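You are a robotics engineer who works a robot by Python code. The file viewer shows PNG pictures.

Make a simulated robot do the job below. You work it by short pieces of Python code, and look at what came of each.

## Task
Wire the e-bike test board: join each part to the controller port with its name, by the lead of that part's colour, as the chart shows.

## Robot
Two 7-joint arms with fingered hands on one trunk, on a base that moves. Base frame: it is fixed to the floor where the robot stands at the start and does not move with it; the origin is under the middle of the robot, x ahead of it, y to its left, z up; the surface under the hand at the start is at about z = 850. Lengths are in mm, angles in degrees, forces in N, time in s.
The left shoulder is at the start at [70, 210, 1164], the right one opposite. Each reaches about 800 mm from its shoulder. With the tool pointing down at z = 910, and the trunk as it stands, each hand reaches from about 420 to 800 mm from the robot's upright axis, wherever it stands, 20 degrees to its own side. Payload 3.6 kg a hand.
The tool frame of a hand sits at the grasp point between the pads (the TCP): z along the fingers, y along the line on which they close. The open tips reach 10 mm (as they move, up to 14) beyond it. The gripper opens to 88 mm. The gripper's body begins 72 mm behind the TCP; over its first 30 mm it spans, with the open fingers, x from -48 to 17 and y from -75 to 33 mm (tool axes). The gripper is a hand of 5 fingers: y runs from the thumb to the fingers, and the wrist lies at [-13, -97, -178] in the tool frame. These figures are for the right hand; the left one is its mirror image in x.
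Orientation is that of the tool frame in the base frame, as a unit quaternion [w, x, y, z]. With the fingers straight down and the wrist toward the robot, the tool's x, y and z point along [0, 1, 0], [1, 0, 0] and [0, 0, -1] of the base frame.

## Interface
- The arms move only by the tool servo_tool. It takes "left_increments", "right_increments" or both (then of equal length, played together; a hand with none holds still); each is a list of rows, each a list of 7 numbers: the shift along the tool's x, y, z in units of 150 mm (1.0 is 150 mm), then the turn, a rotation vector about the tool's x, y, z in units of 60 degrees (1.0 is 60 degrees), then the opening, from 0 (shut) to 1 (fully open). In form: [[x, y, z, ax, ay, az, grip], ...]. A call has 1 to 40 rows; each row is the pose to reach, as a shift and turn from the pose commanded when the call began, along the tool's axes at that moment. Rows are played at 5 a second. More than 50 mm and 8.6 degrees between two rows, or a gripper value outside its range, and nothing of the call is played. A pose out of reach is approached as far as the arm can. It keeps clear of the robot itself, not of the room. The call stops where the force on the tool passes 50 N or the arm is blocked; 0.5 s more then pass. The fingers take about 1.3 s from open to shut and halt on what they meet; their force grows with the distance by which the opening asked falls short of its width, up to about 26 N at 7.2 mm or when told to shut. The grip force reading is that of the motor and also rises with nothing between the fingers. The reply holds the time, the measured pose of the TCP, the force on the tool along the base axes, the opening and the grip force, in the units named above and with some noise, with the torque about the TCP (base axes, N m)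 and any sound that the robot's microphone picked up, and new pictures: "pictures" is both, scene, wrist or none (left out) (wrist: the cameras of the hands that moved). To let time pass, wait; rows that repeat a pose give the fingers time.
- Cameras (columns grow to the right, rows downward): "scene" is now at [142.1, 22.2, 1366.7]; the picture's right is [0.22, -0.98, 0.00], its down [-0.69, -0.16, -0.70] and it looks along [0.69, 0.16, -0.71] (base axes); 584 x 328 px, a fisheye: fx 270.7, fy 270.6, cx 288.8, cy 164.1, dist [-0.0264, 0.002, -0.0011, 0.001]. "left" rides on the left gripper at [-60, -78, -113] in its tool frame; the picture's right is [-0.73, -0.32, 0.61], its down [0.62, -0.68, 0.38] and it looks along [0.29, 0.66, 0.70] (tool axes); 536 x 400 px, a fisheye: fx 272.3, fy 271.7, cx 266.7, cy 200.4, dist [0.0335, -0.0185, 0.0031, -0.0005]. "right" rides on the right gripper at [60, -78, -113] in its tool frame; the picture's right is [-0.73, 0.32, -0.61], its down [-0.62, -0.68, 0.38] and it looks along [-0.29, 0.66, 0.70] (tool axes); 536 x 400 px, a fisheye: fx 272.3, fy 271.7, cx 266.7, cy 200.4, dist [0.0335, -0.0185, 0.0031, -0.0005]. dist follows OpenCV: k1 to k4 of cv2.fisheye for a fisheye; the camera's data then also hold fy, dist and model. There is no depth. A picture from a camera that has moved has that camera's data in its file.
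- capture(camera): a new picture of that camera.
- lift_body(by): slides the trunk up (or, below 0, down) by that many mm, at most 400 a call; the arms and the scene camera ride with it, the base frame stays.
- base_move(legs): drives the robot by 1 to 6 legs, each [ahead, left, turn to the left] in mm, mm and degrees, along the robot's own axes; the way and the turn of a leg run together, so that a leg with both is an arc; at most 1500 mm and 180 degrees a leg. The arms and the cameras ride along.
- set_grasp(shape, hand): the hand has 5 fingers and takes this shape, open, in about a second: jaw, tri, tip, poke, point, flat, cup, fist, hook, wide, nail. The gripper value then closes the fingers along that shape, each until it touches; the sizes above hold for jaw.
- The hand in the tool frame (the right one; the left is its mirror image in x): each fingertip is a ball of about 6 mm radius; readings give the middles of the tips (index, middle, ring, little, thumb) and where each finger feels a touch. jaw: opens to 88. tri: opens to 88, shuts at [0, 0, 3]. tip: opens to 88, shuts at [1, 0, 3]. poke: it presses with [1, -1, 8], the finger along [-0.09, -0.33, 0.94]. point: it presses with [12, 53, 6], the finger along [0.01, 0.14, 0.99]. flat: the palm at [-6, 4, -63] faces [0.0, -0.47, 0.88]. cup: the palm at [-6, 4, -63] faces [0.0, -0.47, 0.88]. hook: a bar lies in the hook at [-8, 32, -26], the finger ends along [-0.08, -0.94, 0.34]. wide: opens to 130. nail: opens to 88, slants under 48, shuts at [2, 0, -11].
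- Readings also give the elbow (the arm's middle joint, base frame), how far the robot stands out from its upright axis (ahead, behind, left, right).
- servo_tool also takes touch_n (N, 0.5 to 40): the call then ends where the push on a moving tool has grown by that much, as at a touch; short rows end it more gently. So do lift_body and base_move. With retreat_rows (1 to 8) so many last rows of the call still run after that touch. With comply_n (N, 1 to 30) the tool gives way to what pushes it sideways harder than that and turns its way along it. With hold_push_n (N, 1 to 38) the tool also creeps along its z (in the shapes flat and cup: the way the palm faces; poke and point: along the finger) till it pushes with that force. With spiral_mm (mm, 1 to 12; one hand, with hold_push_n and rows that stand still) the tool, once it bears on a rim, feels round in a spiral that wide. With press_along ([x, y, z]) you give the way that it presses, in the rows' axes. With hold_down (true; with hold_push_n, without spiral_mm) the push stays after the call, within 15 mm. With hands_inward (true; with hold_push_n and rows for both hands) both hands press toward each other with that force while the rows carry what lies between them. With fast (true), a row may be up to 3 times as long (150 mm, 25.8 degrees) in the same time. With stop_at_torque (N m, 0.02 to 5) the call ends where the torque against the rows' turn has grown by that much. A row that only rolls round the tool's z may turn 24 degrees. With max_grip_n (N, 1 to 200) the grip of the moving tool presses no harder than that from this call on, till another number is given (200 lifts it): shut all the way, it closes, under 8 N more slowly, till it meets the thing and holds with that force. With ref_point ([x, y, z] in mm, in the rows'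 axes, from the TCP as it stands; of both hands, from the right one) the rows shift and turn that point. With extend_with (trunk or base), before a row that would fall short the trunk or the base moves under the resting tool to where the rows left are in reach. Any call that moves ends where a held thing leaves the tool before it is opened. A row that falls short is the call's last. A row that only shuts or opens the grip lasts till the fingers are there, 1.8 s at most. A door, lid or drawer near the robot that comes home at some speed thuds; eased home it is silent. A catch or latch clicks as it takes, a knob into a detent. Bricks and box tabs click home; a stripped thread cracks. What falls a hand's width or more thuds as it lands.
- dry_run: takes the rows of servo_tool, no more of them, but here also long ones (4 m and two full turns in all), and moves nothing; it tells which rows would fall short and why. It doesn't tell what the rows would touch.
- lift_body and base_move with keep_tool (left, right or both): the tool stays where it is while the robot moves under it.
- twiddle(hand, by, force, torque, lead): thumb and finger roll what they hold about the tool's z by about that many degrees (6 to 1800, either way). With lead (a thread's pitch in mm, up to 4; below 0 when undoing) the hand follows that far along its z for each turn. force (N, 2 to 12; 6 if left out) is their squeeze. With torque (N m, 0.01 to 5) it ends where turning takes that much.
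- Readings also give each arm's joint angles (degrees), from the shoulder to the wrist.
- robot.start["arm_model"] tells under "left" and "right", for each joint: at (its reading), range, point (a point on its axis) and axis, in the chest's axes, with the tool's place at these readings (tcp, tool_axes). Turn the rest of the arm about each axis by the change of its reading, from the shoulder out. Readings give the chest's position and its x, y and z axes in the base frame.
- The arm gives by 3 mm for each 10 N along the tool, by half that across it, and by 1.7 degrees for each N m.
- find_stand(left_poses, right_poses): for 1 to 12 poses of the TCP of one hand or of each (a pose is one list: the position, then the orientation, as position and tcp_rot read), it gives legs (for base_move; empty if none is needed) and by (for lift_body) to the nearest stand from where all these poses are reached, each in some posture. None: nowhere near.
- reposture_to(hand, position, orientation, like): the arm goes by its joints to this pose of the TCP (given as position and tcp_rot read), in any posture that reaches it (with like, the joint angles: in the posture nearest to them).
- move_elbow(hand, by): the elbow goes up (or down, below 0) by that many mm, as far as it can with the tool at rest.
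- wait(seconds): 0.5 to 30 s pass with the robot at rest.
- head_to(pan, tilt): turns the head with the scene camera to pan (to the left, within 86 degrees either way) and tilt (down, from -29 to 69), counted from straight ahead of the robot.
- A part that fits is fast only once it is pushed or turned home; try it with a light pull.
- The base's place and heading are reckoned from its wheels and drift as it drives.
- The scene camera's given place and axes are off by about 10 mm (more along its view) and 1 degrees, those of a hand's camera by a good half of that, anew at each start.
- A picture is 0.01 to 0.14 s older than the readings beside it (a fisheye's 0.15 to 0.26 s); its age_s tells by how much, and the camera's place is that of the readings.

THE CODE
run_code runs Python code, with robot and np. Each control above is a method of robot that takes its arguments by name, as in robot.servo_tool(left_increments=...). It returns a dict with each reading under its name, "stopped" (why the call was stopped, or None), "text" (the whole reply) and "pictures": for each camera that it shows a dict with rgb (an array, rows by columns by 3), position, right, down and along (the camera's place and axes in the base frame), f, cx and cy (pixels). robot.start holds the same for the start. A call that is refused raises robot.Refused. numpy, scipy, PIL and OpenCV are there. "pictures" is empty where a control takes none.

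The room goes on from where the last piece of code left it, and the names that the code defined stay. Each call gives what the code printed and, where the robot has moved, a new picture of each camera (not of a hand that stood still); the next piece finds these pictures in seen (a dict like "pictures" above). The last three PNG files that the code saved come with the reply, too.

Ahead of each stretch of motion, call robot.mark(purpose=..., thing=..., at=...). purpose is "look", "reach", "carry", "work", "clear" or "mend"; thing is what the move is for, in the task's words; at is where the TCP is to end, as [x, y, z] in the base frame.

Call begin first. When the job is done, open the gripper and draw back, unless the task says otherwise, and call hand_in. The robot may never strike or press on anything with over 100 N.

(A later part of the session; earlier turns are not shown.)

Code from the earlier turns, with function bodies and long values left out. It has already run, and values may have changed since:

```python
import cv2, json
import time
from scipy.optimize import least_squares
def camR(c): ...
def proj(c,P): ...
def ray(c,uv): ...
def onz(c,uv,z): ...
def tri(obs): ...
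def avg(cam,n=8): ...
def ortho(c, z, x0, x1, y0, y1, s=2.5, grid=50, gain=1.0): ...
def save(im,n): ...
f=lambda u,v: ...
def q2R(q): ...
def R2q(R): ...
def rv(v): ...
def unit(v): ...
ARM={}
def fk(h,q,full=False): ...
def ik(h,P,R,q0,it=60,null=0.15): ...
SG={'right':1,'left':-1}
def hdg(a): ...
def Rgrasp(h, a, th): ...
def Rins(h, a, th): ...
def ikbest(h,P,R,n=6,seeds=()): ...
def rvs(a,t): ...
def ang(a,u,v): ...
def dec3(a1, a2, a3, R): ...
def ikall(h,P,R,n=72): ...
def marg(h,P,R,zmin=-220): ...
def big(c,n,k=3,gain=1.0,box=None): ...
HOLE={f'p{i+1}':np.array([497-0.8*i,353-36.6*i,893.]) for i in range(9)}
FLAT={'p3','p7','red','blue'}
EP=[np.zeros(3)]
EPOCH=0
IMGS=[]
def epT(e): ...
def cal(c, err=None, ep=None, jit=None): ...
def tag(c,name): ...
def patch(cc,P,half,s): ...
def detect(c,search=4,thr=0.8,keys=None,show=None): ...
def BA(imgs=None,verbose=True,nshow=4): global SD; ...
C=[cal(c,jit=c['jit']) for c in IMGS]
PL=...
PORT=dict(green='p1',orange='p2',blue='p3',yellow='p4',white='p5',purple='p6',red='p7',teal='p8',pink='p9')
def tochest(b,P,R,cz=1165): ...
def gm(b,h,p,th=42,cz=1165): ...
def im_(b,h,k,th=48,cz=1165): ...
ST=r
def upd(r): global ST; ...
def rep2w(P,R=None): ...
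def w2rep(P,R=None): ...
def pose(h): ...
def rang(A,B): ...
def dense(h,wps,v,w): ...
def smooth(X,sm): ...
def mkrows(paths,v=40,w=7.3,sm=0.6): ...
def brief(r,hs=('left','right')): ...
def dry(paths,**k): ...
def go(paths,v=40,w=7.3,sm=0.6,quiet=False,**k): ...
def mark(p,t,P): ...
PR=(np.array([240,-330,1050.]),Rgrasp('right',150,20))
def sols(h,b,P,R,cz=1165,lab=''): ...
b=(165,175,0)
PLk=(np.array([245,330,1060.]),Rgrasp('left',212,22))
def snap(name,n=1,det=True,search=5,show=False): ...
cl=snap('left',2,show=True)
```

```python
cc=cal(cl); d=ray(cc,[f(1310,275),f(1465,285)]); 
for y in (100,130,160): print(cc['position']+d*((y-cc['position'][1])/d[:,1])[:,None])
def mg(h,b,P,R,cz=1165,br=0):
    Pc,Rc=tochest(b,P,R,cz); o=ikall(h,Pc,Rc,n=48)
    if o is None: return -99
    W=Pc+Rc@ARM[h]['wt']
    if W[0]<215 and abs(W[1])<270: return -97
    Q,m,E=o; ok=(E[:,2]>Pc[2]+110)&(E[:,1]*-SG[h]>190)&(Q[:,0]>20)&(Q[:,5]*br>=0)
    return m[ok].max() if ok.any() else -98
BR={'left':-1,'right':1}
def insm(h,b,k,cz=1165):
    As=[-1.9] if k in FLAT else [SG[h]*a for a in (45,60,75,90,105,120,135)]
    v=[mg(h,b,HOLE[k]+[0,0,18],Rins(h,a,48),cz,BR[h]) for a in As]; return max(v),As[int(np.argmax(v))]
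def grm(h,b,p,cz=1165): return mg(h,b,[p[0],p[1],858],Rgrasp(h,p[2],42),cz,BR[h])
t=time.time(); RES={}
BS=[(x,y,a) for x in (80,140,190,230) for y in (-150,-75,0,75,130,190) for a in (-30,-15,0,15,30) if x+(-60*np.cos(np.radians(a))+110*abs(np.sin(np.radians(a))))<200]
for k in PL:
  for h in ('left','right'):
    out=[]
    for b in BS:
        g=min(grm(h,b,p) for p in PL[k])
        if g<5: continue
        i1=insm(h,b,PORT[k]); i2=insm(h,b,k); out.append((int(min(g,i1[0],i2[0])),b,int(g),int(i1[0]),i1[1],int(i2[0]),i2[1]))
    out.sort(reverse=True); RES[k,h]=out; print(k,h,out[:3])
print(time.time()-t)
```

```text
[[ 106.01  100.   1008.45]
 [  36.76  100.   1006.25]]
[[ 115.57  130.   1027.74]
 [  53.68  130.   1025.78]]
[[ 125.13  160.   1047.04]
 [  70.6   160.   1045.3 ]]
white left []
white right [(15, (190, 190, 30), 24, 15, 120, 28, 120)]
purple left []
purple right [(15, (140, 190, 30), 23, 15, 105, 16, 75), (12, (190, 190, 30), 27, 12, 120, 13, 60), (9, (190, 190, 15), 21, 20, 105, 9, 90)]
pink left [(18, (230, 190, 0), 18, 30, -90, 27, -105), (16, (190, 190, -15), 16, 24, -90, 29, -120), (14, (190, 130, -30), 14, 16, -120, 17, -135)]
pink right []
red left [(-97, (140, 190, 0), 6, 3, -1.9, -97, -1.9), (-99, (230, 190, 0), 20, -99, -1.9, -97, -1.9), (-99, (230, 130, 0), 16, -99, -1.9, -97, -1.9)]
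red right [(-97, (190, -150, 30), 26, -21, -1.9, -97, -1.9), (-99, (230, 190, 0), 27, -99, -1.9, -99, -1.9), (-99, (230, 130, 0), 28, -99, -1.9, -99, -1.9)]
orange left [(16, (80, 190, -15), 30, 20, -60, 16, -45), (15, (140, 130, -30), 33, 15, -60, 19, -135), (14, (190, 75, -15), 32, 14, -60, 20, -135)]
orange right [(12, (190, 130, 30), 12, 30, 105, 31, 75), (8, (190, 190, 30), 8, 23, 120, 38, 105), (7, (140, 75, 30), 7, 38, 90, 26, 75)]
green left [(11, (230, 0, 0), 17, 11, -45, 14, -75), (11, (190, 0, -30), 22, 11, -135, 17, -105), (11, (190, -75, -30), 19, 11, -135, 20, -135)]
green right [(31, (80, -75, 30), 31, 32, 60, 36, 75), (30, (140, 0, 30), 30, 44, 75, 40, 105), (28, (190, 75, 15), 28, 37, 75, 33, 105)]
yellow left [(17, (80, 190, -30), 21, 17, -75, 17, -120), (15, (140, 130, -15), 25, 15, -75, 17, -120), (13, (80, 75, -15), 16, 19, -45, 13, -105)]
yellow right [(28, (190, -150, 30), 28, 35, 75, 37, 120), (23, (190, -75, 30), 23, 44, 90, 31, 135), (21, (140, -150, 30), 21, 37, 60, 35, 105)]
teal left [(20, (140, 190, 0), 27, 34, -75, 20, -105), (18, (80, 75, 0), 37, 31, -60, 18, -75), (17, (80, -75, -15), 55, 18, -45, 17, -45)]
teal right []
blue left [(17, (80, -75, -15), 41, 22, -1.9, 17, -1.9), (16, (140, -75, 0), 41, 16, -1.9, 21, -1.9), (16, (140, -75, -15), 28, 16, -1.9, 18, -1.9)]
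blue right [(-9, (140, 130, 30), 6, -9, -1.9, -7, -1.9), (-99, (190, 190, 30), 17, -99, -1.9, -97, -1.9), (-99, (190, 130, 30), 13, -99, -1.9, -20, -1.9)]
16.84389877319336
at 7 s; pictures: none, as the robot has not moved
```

```python
t=time.time(); out=[]
for cz in (1165,1230):
 for x in (120,150,180,210):
  for y in (130,170,210):
   for a in (-30,-20,-10,0):
    b=(x,y,a); v=[]
    for k in ('pink','orange','teal'):
        v+= [min(grm('left',b,p,cz) for p in PL[k]),insm('left',b,PORT[k],cz)[0],insm('left',b,k,cz)[0]]
        if min(v)<3: break
    else: out.append((int(min(v)),b,cz,[int(u) for u in v]))
out.sort(reverse=True)
for o in out[:10]: print(o)
print(time.time()-t)
```

```text
(17, (180, 210, -10), 1230, [18, 34, 34, 42, 20, 18, 34, 33, 17])
(15, (210, 210, -10), 1230, [22, 34, 34, 45, 15, 18, 29, 30, 16])
(13, (210, 210, -10), 1165, [21, 28, 27, 36, 13, 13, 24, 24, 14])
(13, (210, 170, 0), 1230, [15, 33, 31, 42, 17, 13, 34, 31, 15])
(13, (180, 210, -10), 1165, [17, 33, 31, 43, 13, 14, 29, 29, 13])
(13, (150, 210, -10), 1230, [13, 36, 33, 37, 19, 17, 36, 32, 19])
(13, (150, 210, -10), 1165, [13, 32, 35, 40, 19, 15, 34, 30, 15])
(12, (120, 210, -20), 1165, [12, 31, 31, 40, 14, 15, 33, 28, 13])
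(11, (210, 210, 0), 1230, [18, 34, 30, 41, 20, 11, 27, 33, 18])
(11, (210, 210, 0), 1165, [18, 33, 25, 43, 14, 11, 29, 32, 15])
13.494794607162476
at 7 s; pictures: none, as the robot has not moved
```

```python
print(onz(C[0],[f(100,632),f(200,565),f(30,790)],0))
def basew():
    x,y,a=ST['robot x, y, heading']; P,_=rep2w([x,y,0]); return np.array([P[0],P[1],a+EP[EPOCH][2]])
def drive(*targets,**k):
    global EPOCH
    b=basew(); legs=[]
    for t in targets:
        d=np.array(t,float)-b; th=np.radians(d[2]); 
        v=rv([0,0,-np.radians(b[2])-th/2])@[d[0],d[1],0]
        if abs(th)>1e-3: v*=(th/2)/np.sin(th/2)
        legs.append([float(v[0]),float(v[1]),float(d[2])]); b=np.array(t,float)
    r=upd(robot.base_move(legs=legs,**k)); EP.append(EP[-1].copy()); EPOCH=len(EP)-1; brief(r); return r
mark('reach','pink lead, first plug',[622,298,858])
upd(robot.set_grasp(shape='tip',hand='left'))
upd(robot.lift_body(by=65))
r=drive((180,200,-10))
cs=snap('scene',search=9,show=True); cr=snap('right',2,search=9,show=True); cl=snap('left',2,search=9,show=True)
BA(); print(basew())
```

```text
[[ 430.97 2414.24    0.  ]
 [ 791.66 2171.22    0.  ]
 [-105.27 2258.      0.  ]]
t 12.0 stopped: None | base [175.3, 196.6, -9.8] chest z 1226.2
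  left [ 473.4  479.1 1124. ] F [-0.3, -0.8, -0.9] w 82.8 gf 0.1 q [ 70 117 -64 129 142 -77 -41]
  right [ 523.5 -142.4 1163.4] F [-0.7, -0.1, -0.2] w 29.9 gf 0.1 q [  37   76  -11  116  -67   82 -172]
p1 1.00 [-1.75 -2.93]; p2 0.99 [-1.74 -3.06]; p3 0.98 [-1.94 -3.07]; p4 0.98 [-2.16 -2.94]; p5 0.99 [-2.41 -3.1 ]; p6 0.99 [-2.51 -2.96]; p7 0.99 [-2.47 -2.94]; p8 0.99 [-2.5  -3.14]; p9 0.99 [-2.72 -3.2 ]; red 0.99 [-2.8 -3.1]; blue 0.99 [-1.47 -2.71]; yellow 1.00 [-2.69 -2.74]; pink 0.99 [-2.94 -2.77]; purple 0.96 [-3.5  -2.71]; 
p1 0.96 [-3.11 -2.89]; p2 0.98 [-3.35 -2.87]; p3 0.99 [-3.45 -3.06]; p4 0.99 [-3.63 -3.15]; p5 0.99 [-3.83 -3.09]; p6 0.98 [-3.98 -3.33]; p7 0.99 [-4.21 -3.41]; p8 0.99 [-4.36 -3.77]; p9 0.99 [-4.49 -3.92]; red 0.99 [-4.71 -4.31]; blue 0.92 [-2.6  -2.75]; orange 0.93 [-2.85 -0.94]; white 0.96 [-3.53 -1.84]; green 0.97 [-3.89 -2.25]; teal 0.98 [-3.98 -2.48]; yellow 0.99 [-4.57 -3.18]; pink 0.99 [-5.01 -3.7 ]; purple 0.99 [-5.47 -4.06]; 
p1 0.99 [-3.36 -5.18]; p2 0.99 [-3.55 -5.38]; p3 0.99 [-3.75 -5.45]; p4 0.99 [-3.82 -5.52]; p5 0.98 [-4.   -5.69]; p6 0.98 [-4.15 -5.92]; p7 0.99 [-4.17 -5.74]; p8 0.98 [-4.33 -6.26]; p9 0.96 [-4.56 -6.59]; red 0.93 [-4.65 -6.05]; blue 0.98 [-3.14 -4.73]; orange 0.99 [-3.17 -4.28]; white 0.99 [-3.38 -4.4 ]; green 0.99 [-3.94 -4.57]; teal 0.99 [-4.21 -4.79]; yellow 0.99 [-4.69 -5.23]; pink 0.96 [-4.84 -5.57]; purple 0.84 [-5.24 -6.65]; 
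scene [-12.47  -2.38  -0.59   1.71   0.05  -0.46] sd [1.65 2.15 1.71 0.2  0.17 0.16]
left [-7.8  -6.66  4.51 -0.24  0.52  0.17] sd [1.49 1.81 1.32 0.1  0.12 0.1 ]
right [-5.44  5.44  0.72 -0.22 -0.09  0.08] sd [1.93 2.   1.28 0.11 0.13 0.12]
EP [4.08 4.63 0.23] [0.65 0.59 0.07] p1 [497.06 351.67 897.74] p9 [487.34  63.44 897.75] [1.3  0.81 2.4 ] row z 885.7
scene 16 rms 0.05 max 0.10 jit [-0.11  0.11 -0.17 -0.01 -0.03 -0.01]
scene 14 rms 0.04 max 0.09 jit [ 0.22  0.19 -0.06 -0.11  0.08  0.02]
right 18 rms 0.06 max 0.15 jit [-0.09  0.04  0.12 -0.04  0.   -0.05]
left 18 rms 0.05 max 0.11 jit [-0.    0.04  0.12 -0.05  0.    0.02]
[179.39 200.13  -9.57]
at 12 s; pictures: scene, right, left
```

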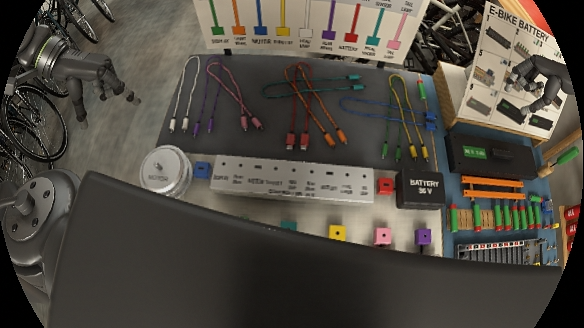

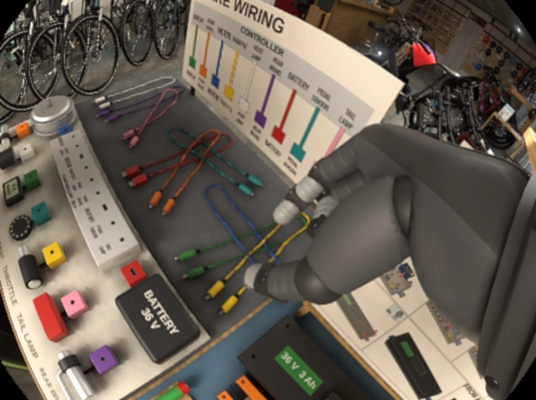

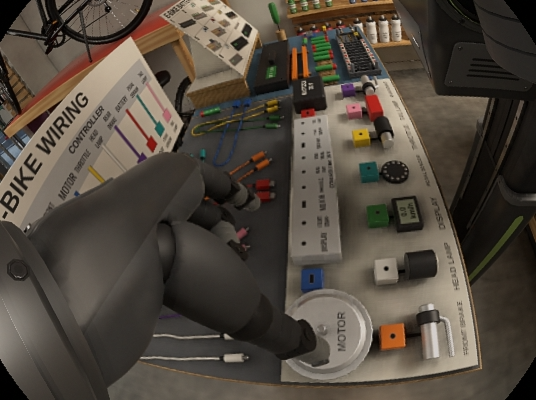

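```python
from scipy.optimize import minimize
HUE=dict(pink=350,orange=20,red=2,green=105,yellow=44,teal=170,blue=218,purple=280)
def cmap(rgb,col):
    x=np.clip(np.asarray(rgb,np.float32),0,255)/255
    hsv=cv2.cvtColor(x,cv2.COLOR_RGB2HSV); H,S,V=hsv[...,0],hsv[...,1],hsv[...,2]
    if col=='white': return np.clip((V-0.3)/0.35,0,1)*(S<0.4)
    dh=np.abs((H-HUE[col]+180)%360-180); tol=dict(pink=22,orange=14,red=14,yellow=13).get(col,35)
    s0,s1=dict(pink=(.14,.45)).get(col,(.18,.7))
    return np.clip((S-s0)/(s1-s0),0,1)*np.clip((tol+8-dh)/8,0,1)*np.clip(V/0.1,0,1)
BL=30.; BRAD=6.; TIPL=9.5
def plugpts(P,d,col,wv=None,part='body'):
    d=unit(d); u=unit(np.cross(d,[0,0,1.]) if wv is None else wv-(wv@d)*d); v=np.cross(d,u)
    a,b_={'body':(-BL/2,BL/2),'tip':(BL/2,BL/2+(12 if col in('red','blue') else TIPL)),'tail':(-BL/2-6,-BL/2)}[part]
    if col in('red','blue') and part!='tail':
        w,t=(8,4) if part=='body' else (6,2.25); ring=np.array([i*w*u+j*t*v for i,j in((1,1),(1,-1),(-1,-1),(-1,1))])
    else:
        r_={'body':BRAD,'tip':2.75,'tail':3}[part]; an=np.linspace(0,2*np.pi,20,endpoint=False); ring=r_*(np.outer(np.cos(an),u)+np.outer(np.sin(an),v))
    return np.vstack([P+a*d+ring,P+b_*d+ring])
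def hull(cc,X):
    uv=proj(cc,X).astype(np.float32); return cv2.convexHull(uv)[:,0,:]
def sdist(Hh,G):
    e=np.roll(Hh,-1,0)-Hh; L=np.linalg.norm(e,axis=1); k=L>1e-4; n=np.stack([e[k,1],-e[k,0]],1)/L[k,None]; p=Hh[k]
    n*=np.sign(np.sum(n*(p-Hh.mean(0)),1))[:,None]
    return (G@n.T-np.sum(n*p,1)).max(1)
def fitplug(cams,col,build,x0,sig,masks=None,band=3.5):
    x=np.array(x0,float); maps=[cmap(c['rgb'],col) for c in cams]
    for rep in range(3):
        G=[];V=[]
        for n,(c,m) in enumerate(zip(cams,maps)):
            P,d,wv=build(x); Hh=hull(c,plugpts(P,d,col,wv)); ppm=c['f']/np.linalg.norm(P-c['position']); bd=max(2.5,band*ppm)
            lo=np.maximum(np.floor(Hh.min(0)-bd-1),0).astype(int); hi=np.minimum(np.ceil(Hh.max(0)+bd+1),[m.shape[1]-1,m.shape[0]-1]).astype(int)
            g=np.stack(np.meshgrid(np.arange(lo[0],hi[0]+1),np.arange(lo[1],hi[1]+1)),-1).reshape(-1,2); k=sdist(Hh,g)<bd
            k&=sdist(hull(c,plugpts(P-unit(d)*5,d,col,wv,'tail')),g)>0.5
            if masks and masks[n] is not None: k&=~masks[n][g[:,1],g[:,0]]
            g=g[k]; G.append(g); V.append(m[g[:,1],g[:,0]])
        def res(y):
            P,d,wv=build(y); o=[(y-x0)/np.array(sig)*0.25]
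            for c,g,v in zip(cams,G,V):
                if len(g)<5: continue
                s=1/(1+np.exp(np.clip(sdist(hull(c,plugpts(P,d,col,wv)),g)/0.55,-30,30))); a=np.percentile(v,85)+1e-3
                o.append(s-np.clip(v/a,0,1))
            return np.concatenate(o)
        s=least_squares(res,x,diff_step=None,jac=lambda y:np.stack([(res(y+e*.05)-res(y-e*.05))/.1 for e in np.eye(len(y))],1),loss='soft_l1',f_scale=0.4); x=s.x
    return x,float(np.sqrt(np.mean(s.fun**2)))
def overlay(cams,col,P,d,wv=None,name='fit.png',size=520,mm=42,gain=1.4,extra=None):
    T=[]
    for c in cams:
        u=proj(c,P)[0]; hw=mm*c['f']/np.linalg.norm(P-c['position']); k=size/2/hw
        M=np.array([[k,0,size/2-k*u[0]],[0,k,size/2-k*u[1]]]); im=cv2.warpAffine(np.asarray(c['rgb'],np.float32),M,(size,size),flags=cv2.INTER_CUBIC)
        im=np.ascontiguousarray(np.clip(im*gain,0,255).astype(np.uint8))
        for part in (('body','tip') if col else ()):
            Hh=hull(c,plugpts(P,d,col,wv,part)); cv2.polylines(im,[np.round((Hh*k+M[:,2])*16).astype(np.int32)],True,(0,255,0) if col!='green' else (255,0,255),1,cv2.LINE_AA,4)
        for X in (extra if extra is not None else []):
            q=proj(c,X)[0]*k+M[:,2]; cv2.drawMarker(im,(int(round(q[0])),int(round(q[1]))),(0,255,255),cv2.MARKER_CROSS,10,1)
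        T.append(im)
    while len(T)>3 and len(T)%3: T.append(np.zeros_like(T[0]))
    save(np.vstack([np.hstack(T[i:i+3]) for i in range(0,len(T),3)]),name)
def K(c): return cal(c,jit=c.get('jit'))
flat=lambda x:(x[:3],hdg(x[3]),None)
views=[K(c) for c in (IMGS[0],IMGS[1],IMGS[2],cs,cr)]
for k in ('pink','orange'):
  for p in PL[k]:
    x,e=fitplug(views,k,flat,np.array([p[0],p[1],858,p[2]]),[5,5,5,10]); print(k,x,e)
    if k=='pink': overlay(views,k,*flat(x))
```

```text
pink [626.07 331.2  856.36 193.05] 0.34162147320292374
pink [622.71 302.4  859.17 222.13] 0.3293441891754913
orange [587.56 130.28 858.86 212.74] 0.3044437197043014
orange [599.8  102.17 858.71 207.62] 0.27532788424398497
at 12 s; pictures: fit.png
```

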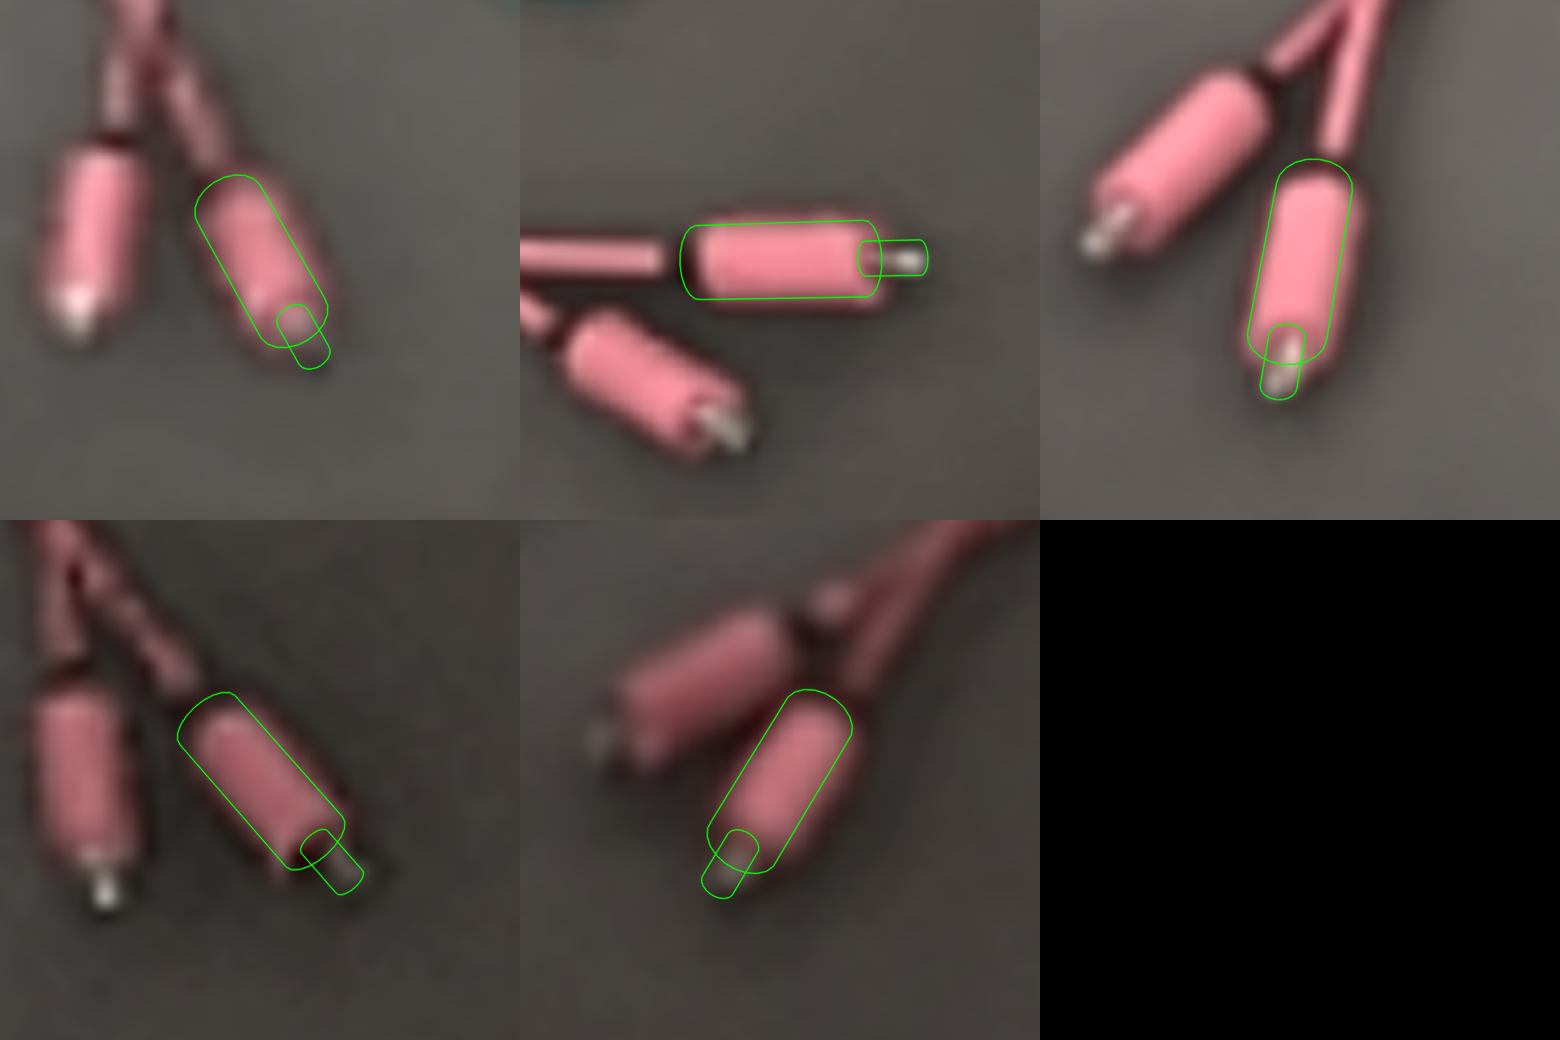

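```python
def cmap(rgb,col):
    x=np.clip(np.asarray(rgb,np.float32),0,255)/255
    hsv=cv2.cvtColor(x,cv2.COLOR_RGB2HSV); H,S,V=hsv[...,0],hsv[...,1],hsv[...,2]
    if col=='white': return np.clip((V-0.28)/0.35,0,1)*(S<0.4)
    dh=np.abs((H-HUE[col]+180)%360-180); tol=dict(pink=22,orange=14,red=14,yellow=13).get(col,35)
    return np.clip(S*V-0.12*V,0,1)/(V+0.35)*np.clip((tol+8-dh)/8,0,1)
TH=41
def pre(h,x,back=60,th=None):
    R=Rgrasp(h,x[3],th or TH); return np.array(x[:3])-back*R[:,2],R
xp=np.array([622,302,858,221.])
P,R=pre('left',xp)
path={'left':[(P+[0,10,70],R,0.3),(P,R,0.28)]}
d=dry(path)
if 'every row' in d['text']:
    mark('reach','pink lead, first plug',xp[:3]); r=go(path)
    cl=snap('left',3,show=True); cr=snap('right',2); cs=snap('scene'); BA(nshow=3)
    big(cl,'left.png',gain=1.4)
    V=[K(cl),K(cr),K(cs)]
    x,e=fitplug(V[:1]+views,'pink',flat,xp,[5,5,5,10]); print(x,e)
    overlay(V,'pink',*flat(x))
    big(cr,'right.png',k=7,gain=1.5,box=(60,0,280,180))
```

```text
12 rows: every row is in reach
left fingertips at the last pose, as now bent (base frame): [[678.0, 284.0, 903.0], [669.0, 345.0, 930.0], [678.0, 357.0, 925.0], [686.0, 365.0, 923.0], [614.0, 360.0, 903.0]]
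t 14.9 stopped: None | base [175.3, 196.6, -9.8] chest z 1224.6
  >> left joints allow a turn about the tool's z of [50.0, -150.0]
  left [650.48 328.71 903.2 ] F [0.6, 0.4, -0.2] w 21.8 gf 0.0 q [ 52  65 -76  94 130 -47 -27]
   off by [ 1.23 -0.89  0.08] 0.2 deg
p1 0.98 [1.8  1.38]; p2 0.99 [1.71 1.55]; p3 0.99 [1.79 1.7 ]; p4 0.99 [1.83 1.94]; p5 0.99 [1.76 1.98]; p6 0.99 [1.85 2.27]; p7 0.99 [1.88 2.49]; p8 0.97 [1.97 2.68]; p9 0.98 [1.99 2.9 ]; pink 0.95 [2.32 2.8 ]; purple 0.82 [2.36 3.19]; 
scene [-12.7   -0.68   0.57   1.65   0.05  -0.44] sd [1.48 1.8  1.28 0.18 0.16 0.14]
left [-6.14 -5.03  5.23 -0.23  0.52  0.17] sd [0.89 1.37 1.   0.08 0.09 0.1 ]
right [-6.84  7.32  1.4  -0.21 -0.09  0.12] sd [1.55 1.34 0.92 0.1  0.12 0.1 ]
EP [3.79 3.68 0.19] [0.51 0.45 0.06] p1 [496.   351.74 895.51] p9 [486.17  63.4  895.53] [1.   0.67 1.47] row z 883.5
left 11 rms 0.03 max 0.06 jit [ 0.09 -0.05 -0.03 -0.    0.01 -0.01]
right 18 rms 0.10 max 0.28 jit [ 0.21  0.25 -0.24 -0.03 -0.01  0.04]
scene 14 rms 0.05 max 0.12 jit [ 0.26  0.19  0.   -0.11  0.07  0.02]
[621.04 302.09 859.04 221.58] 0.23550149381510194
at 15 s; pictures: scene, left, left.png, fit.png, right.png
```

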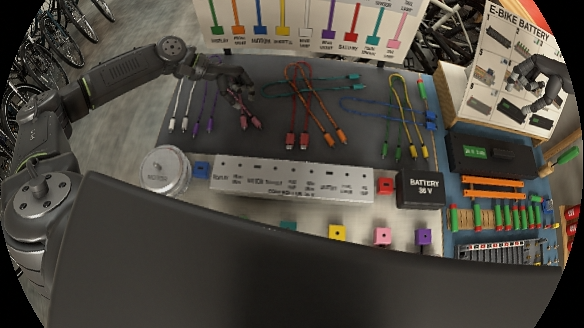

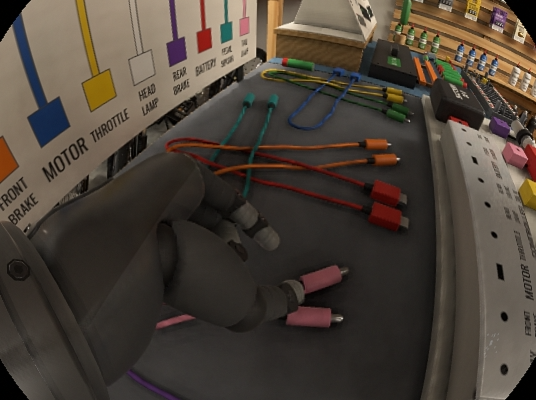

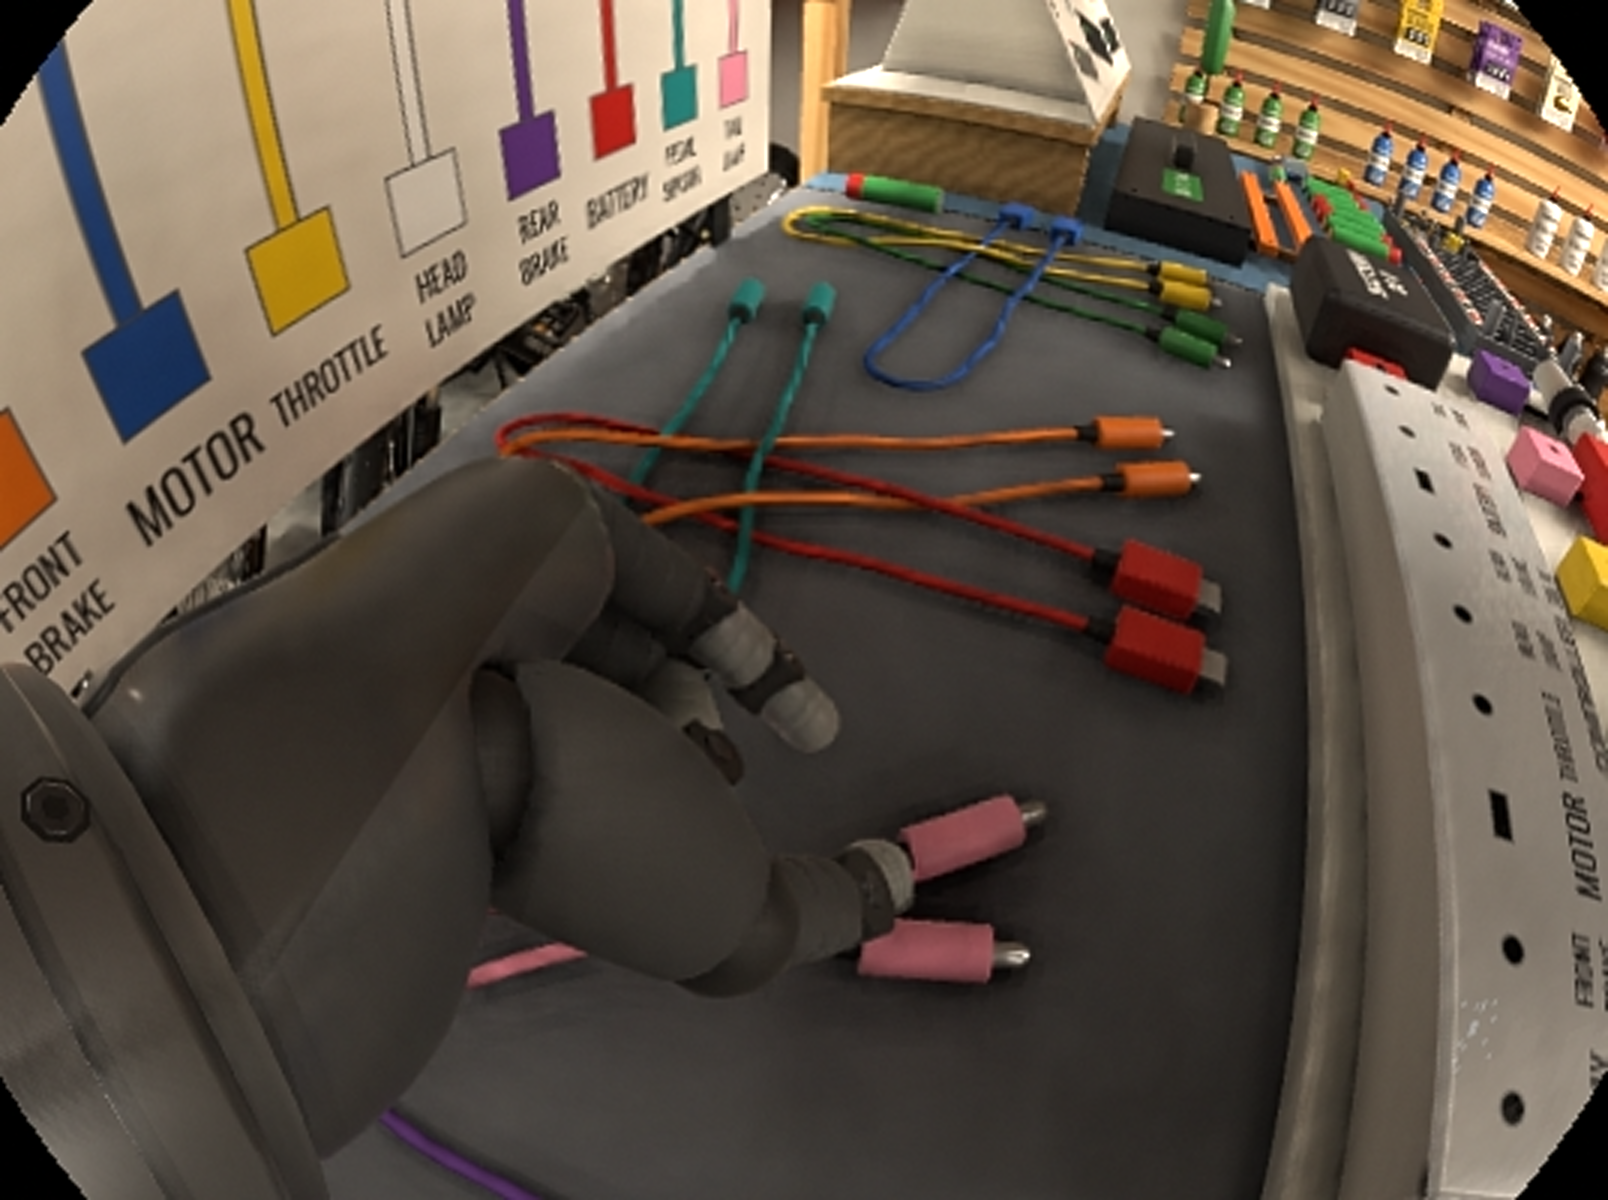

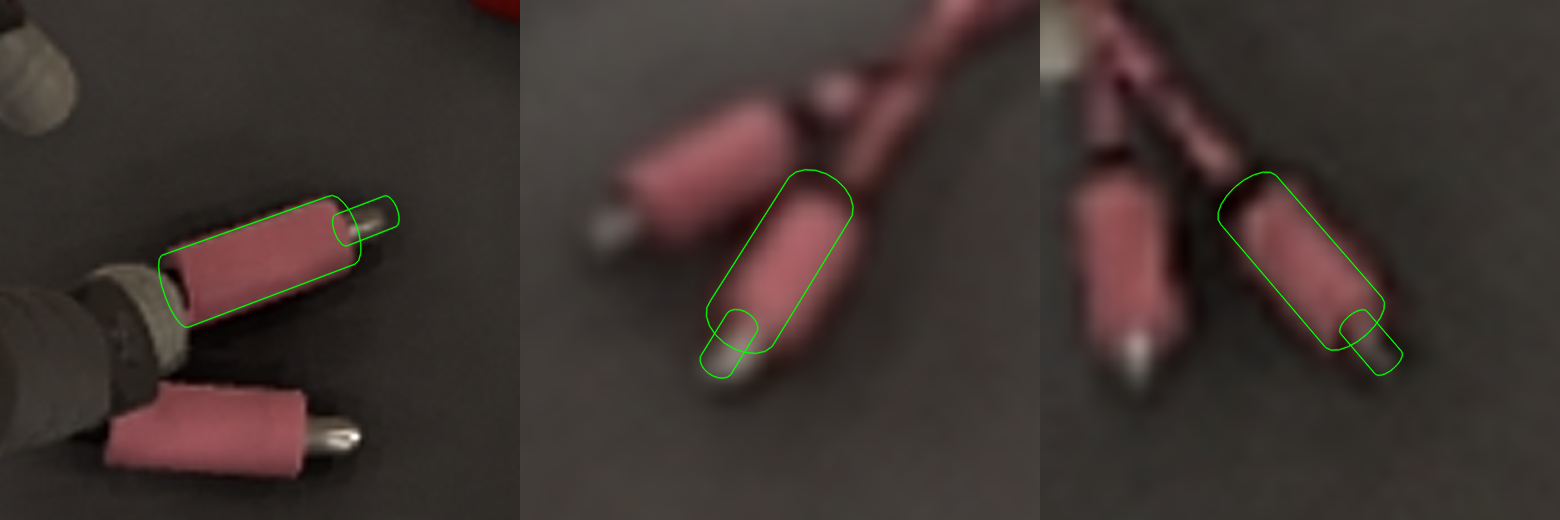

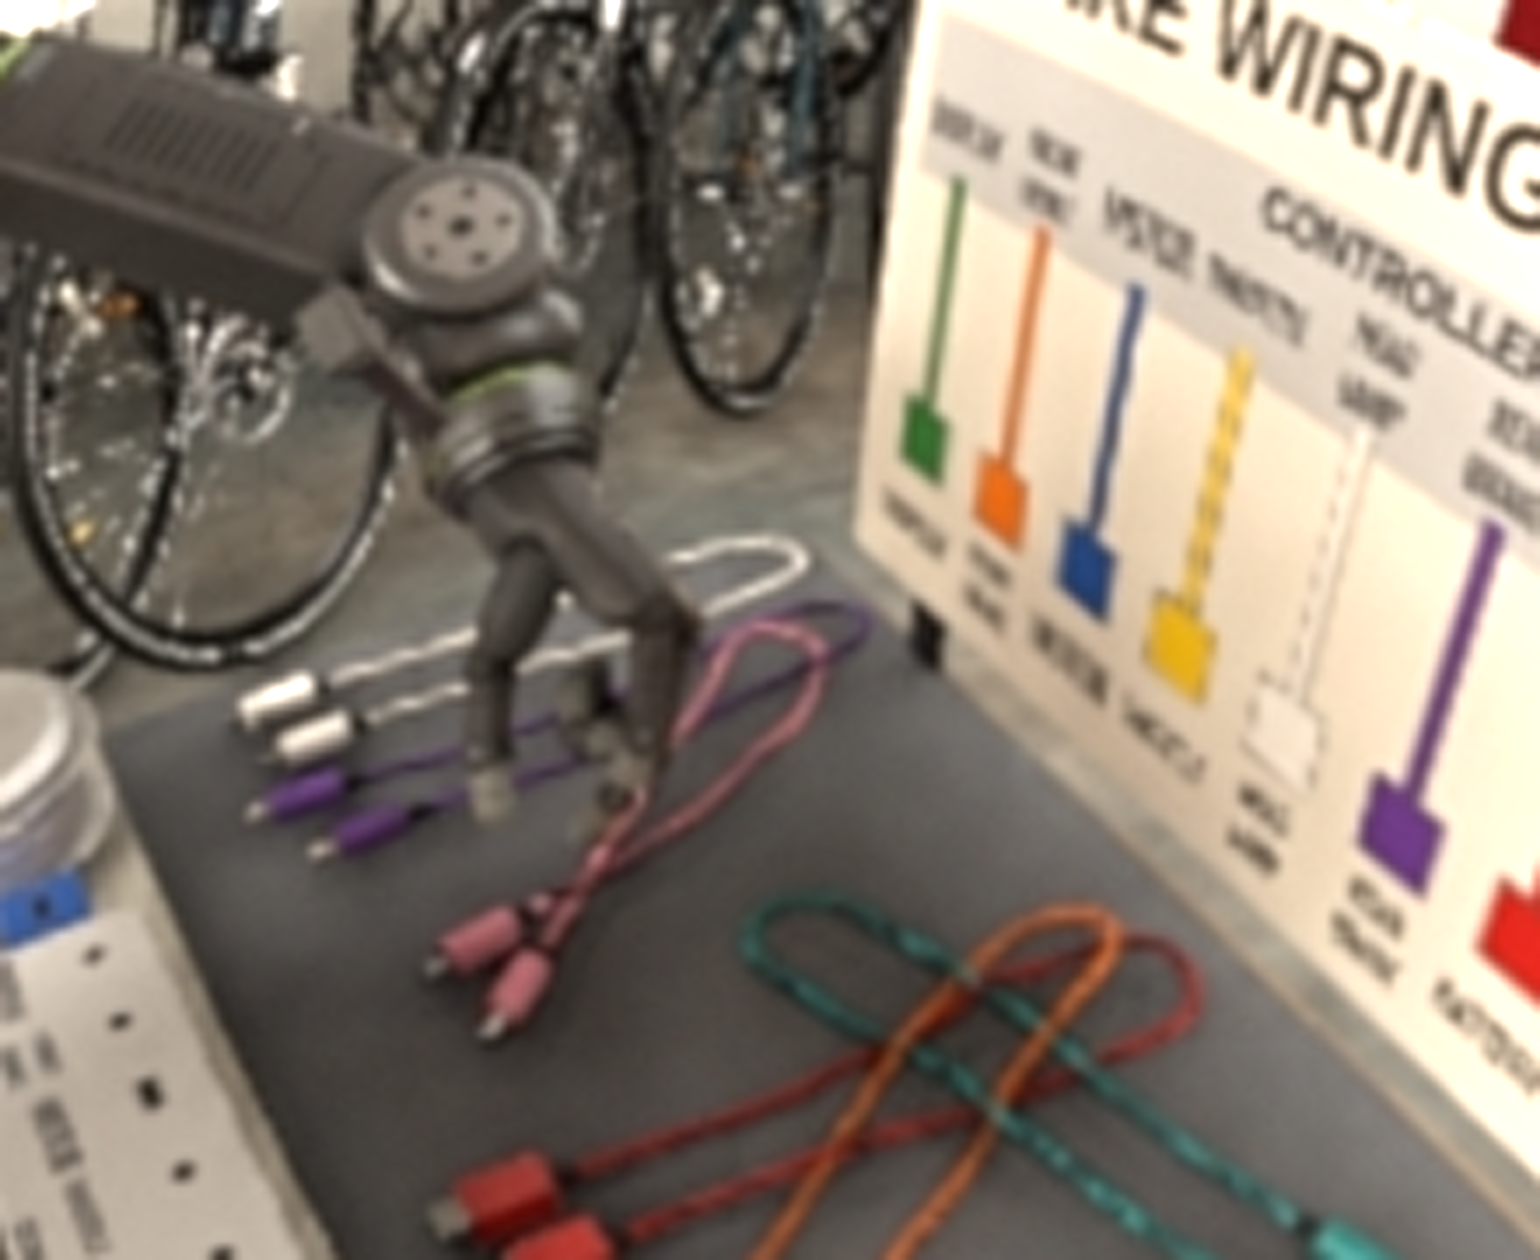

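```python
VS=[IMGS[0],IMGS[1],IMGS[2],IMGS[7],IMGS[8],IMGS[9]]
print([c['name'] for c in VS])
def flatS(x):
    global BL,BRAD
    BL=x[4];BRAD=x[5]; return (x[:3],hdg(x[3]),None)
for k,p in (('orange',(587,130,212)),('orange',(599,102,207)),('pink',(621,302,221))):
    x,e=fitplug([K(cl)]+[K(c) for c in VS[:5]],k,flatS,np.array([p[0],p[1],857,p[2],27,6]),[5,5,5,10,5,2]); print(k,x,e)
for k,p in (('pink',(621,302,221)),):
    x2,e=fitplug([K(cl)],k,flatS,np.array([p[0],p[1],856.5,p[2],27,6]),[5,5,.02,10,5,2]); print(k,x2,e)
P,R=pose('left'); ft=np.array(ST['left_fingertips']); print(ft)
overlay([K(cl),K(cr),K(cs)],'pink',*flatS(x2),mm=60,extra=P+ft@R.T,gain=1.8)
```

```text
['scene', 'left', 'right', 'scene', 'right', 'left']
orange [585.95 129.99 856.59 211.16  26.11   7.21] 0.09813054324650691
orange [597.81 101.69 856.66 207.41  25.51   7.11] 0.0888489222428905
pink [620.57 301.2  857.46 220.99  25.71   7.13] 0.13800431009147093
pink [620.46 300.58 856.5  221.05  26.07   6.98] 0.10185358108806077
[[  0.4  18.1   3.7]
 [  8.7  -2.8 -39.3]
 [ 20.5  -6.1 -46.7]
 [ 30.7  -7.2 -52.1]
 [ -0.7 -18.3   3.3]]
at 15 s; pictures: fit.png
```

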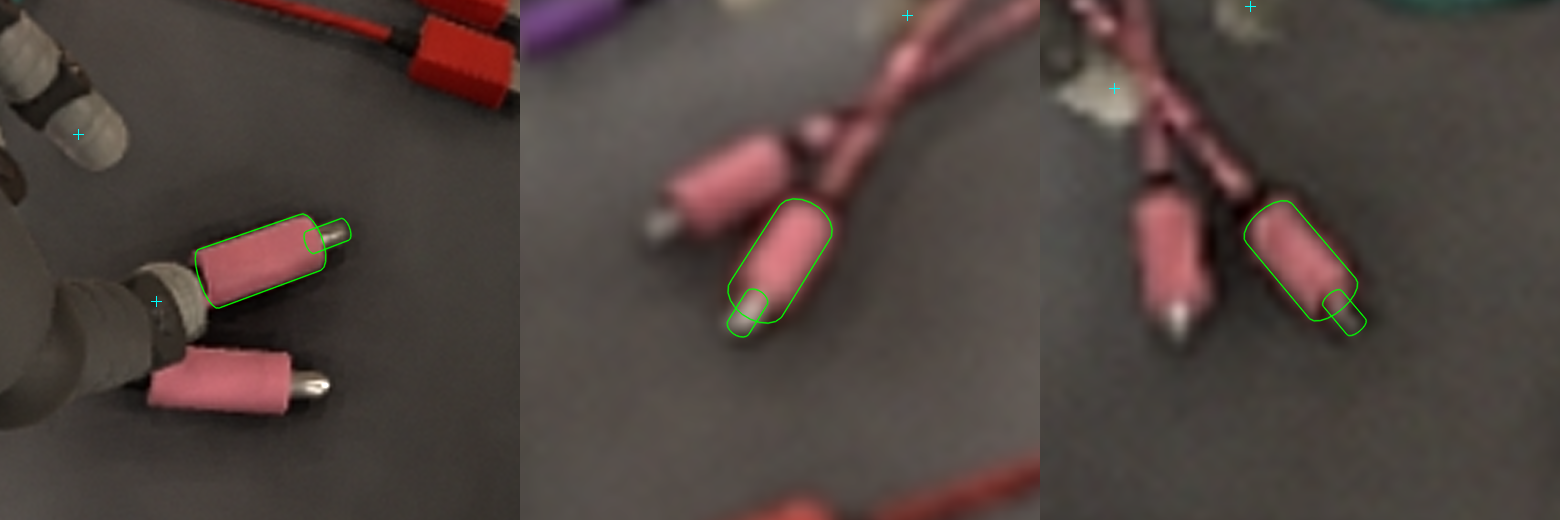

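```python
BL=26.;BRAD=6.7;TIPL=9.8
TIPC=np.array([0,0,3.5])
def gpose(h,x,back=1.5,z=857.0,th=None,side=0):
    R=Rgrasp(h,x[3],th or TH); c=np.array([x[0],x[1],z])-back*hdg(x[3])+side*R[:,1]; return c-R@TIPC,R
xp=np.array([620.5,300.8,856.5,221.2])
P,R=gpose('left',xp,back=1,side=1,z=856.5)
r=go({'left':[(P-R[:,2]*25+[0,0,3],R,0.235),(P,R,0.235)]},v=15,touch_n=2.5)
print(r['text'])
cl=snap('left',2,det=False); cr=snap('right',2,det=False); cs=snap('scene',det=False)
P_,R_=pose('left'); ft=np.array(ST['left_fingertips']); print(P_+ft@R_.T)
overlay([K(cl),K(cr),K(cs)],'pink',*flat(xp),mm=50,extra=P_+ft@R_.T,gain=1.8)
```

```text
t 18.3 stopped: stopped in row 7 (left hand): the force on the tool changed by as much as was asked; the commanded pose now lies on the row's line, as far along as the tool got | base [175.3, 196.6, -9.8] chest z 1224.6
  >> left_touch [None, None, None, None, [4.7, -19.0, 9.1]]
  >> left joints allow a turn about the tool's z of [50.0, -160.0]
  >> stopped in row 7 (left hand) the force on the tool changed by as much as was asked; the commanded pose now lies on the row's line, as far along as the tool got
  left [624.25 302.36 860.3 ] F [-0.4, -0.7, 0.1] w 20.4 gf 0.0 q [ 46  62 -77  96 126 -40 -28]
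   off by [-0.62 -0.14 -1.16] 0.2 deg
time: 18.3
left_position: [620.8, 298.1, 860.3]
left_tcp_rot: [0.123, 0.877, 0.329, -0.329]
left_force: [-0.4, -0.7, 0.1]
left_moment: [0.02, -0.02, 0.0]
left_gripper_width: 20.4
left_grasp_force: 0.0
left_shape: tip
left_fingertips: [[-0.3, 15.6, 3.3], [6.8, -2.9, -39.8], [20.5, -6.1, -46.7], [30.7, -7.2, -52.1], [-0.2, -16.7, 4.0]]
left_touch: [-, -, -, -, [4.7, -19.0, 9.1]]
left_joint angles: [46.4, 62.4, -77.1, 95.8, 126.5, -39.9, -27.6]
left_elbow: [449.5, 626.3, 1115.3]
right_position: [523.7, -142.1, 1162.8]
right_tcp_rot: [-0.179, 0.519, 0.829, 0.106]
right_force: [-0.8, 0.8, -0.8]
right_moment: [0.02, -0.02, 0.0]
right_gripper_width: 29.9
right_grasp_force: 0.1
right_shape: tip
right_fingertips: [[-0.6, 21.0, 3.4], [-7.8, -3.1, -39.0], [-20.8, -6.9, -45.8], [-31.1, -7.2, -51.3], [0.7, -21.9, 3.2]]
right_joint angles: [37.6, 76.5, -11.3, 115.7, -66.7, 81.7, -171.7]
right_elbow: [225.2, -329.2, 1181.0]
left joints allow a turn about the tool's z of: [50.0, -160.0]
trunk travel left (down, up): [-760.0, 180.0]
robot x, y, heading: [175.3, 196.6, -9.8]
stands out: [492.0, 267.0, 537.0, 579.0]
chest position: [178.3, 196.7, 1224.6]
chest axes: [[0.9849, -0.1732, -0.0021], [0.1732, 0.9849, 0.0003], [0.002, -0.0007, 1.0]]
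head pan, tilt: [12.8, 68.7]
stopped in row 7 (left hand): the force on the tool changed by as much as was asked; the commanded pose now lies on the row's line, as far along as the tool got
[[632.75 289.06 858.  ]
 [645.86 325.18 885.82]
 [654.91 337.39 882.01]
 [662.62 345.63 879.37]
 [611.14 313.07 857.43]]
at 18 s; pictures: scene, left, fit.png
```

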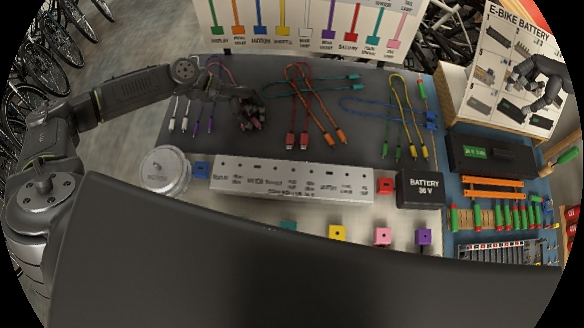

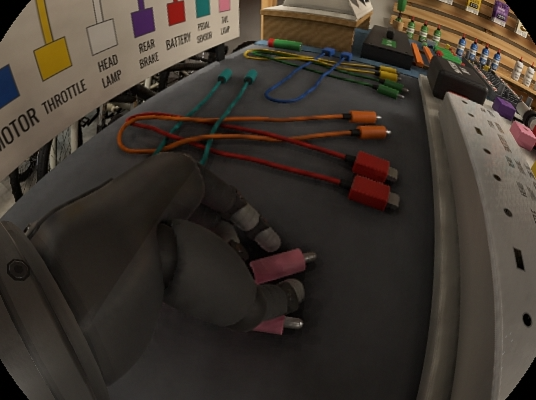

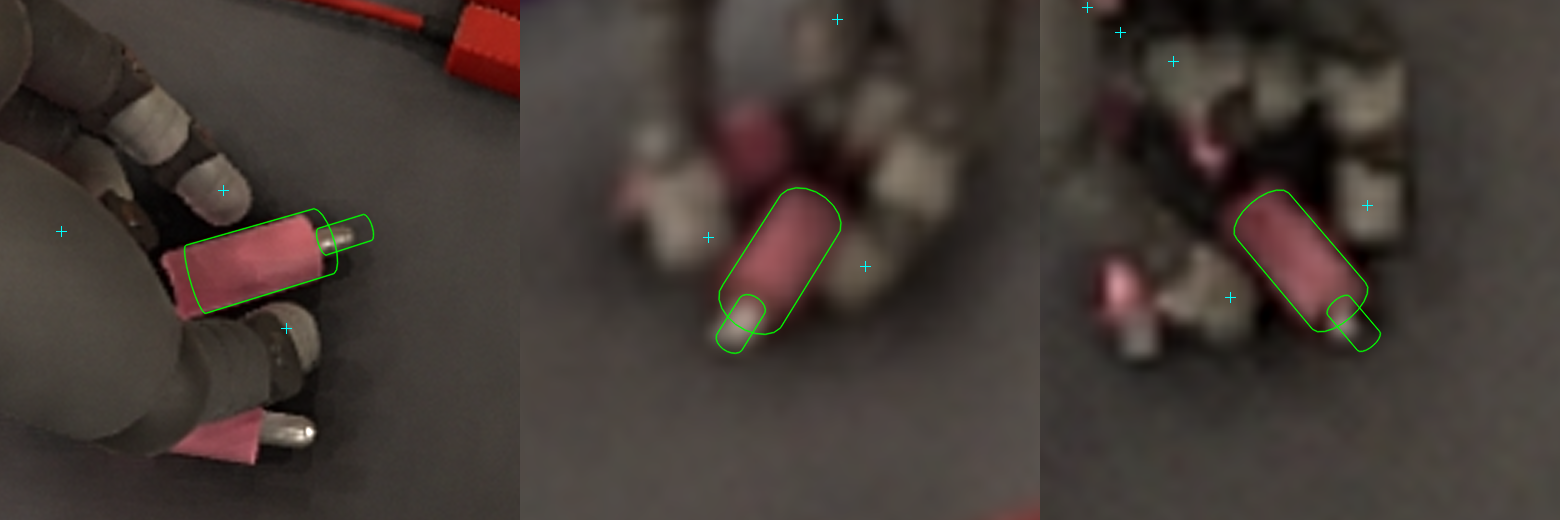

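```python
cl=snap('left',2,show=True); print(cl['position'],pose('left'))
for k,p in (('orange',(586,130,211)),('orange',(597.8,101.7,207)),('pink',(621,302,221))):
    x,e=fitplug([K(cl)],k,flat,np.array([p[0],p[1],856.7,p[2]]),[5,5,.02,10]); print(k,x,e)
x,e=fitplug([K(cl),K(cr),K(cs)],'pink',flat,xp,[5,5,3,10]); print(x,e)
big(cl,'left.png',k=5,gain=1.6,box=(150,100,450,380))
```

```text
p4 0.97 [2.75 2.11]; p5 0.97 [2.57 1.95]; p6 0.97 [2.59 1.92]; p7 0.98 [2.58 1.68]; p8 0.96 [2.51 1.6 ]; p9 0.93 [2.65 1.3 ]; 
[591.6 377.  986.2] (array([624.25, 302.36, 860.3 ]), array([[ 0.57,  0.66, -0.49],
       [ 0.5 , -0.75, -0.43],
       [-0.66, -0.  , -0.75]]))
orange [588.3  131.5  856.7  208.92] 0.24476307425181804
orange [600.11 104.55 856.7  204.29] 0.19869190413522506
pink [622.98 303.47 856.71 222.06] 0.13527363382783286
[622.6  304.85 859.2  221.85] 0.15418006970383422
at 18 s; pictures: left.png
```

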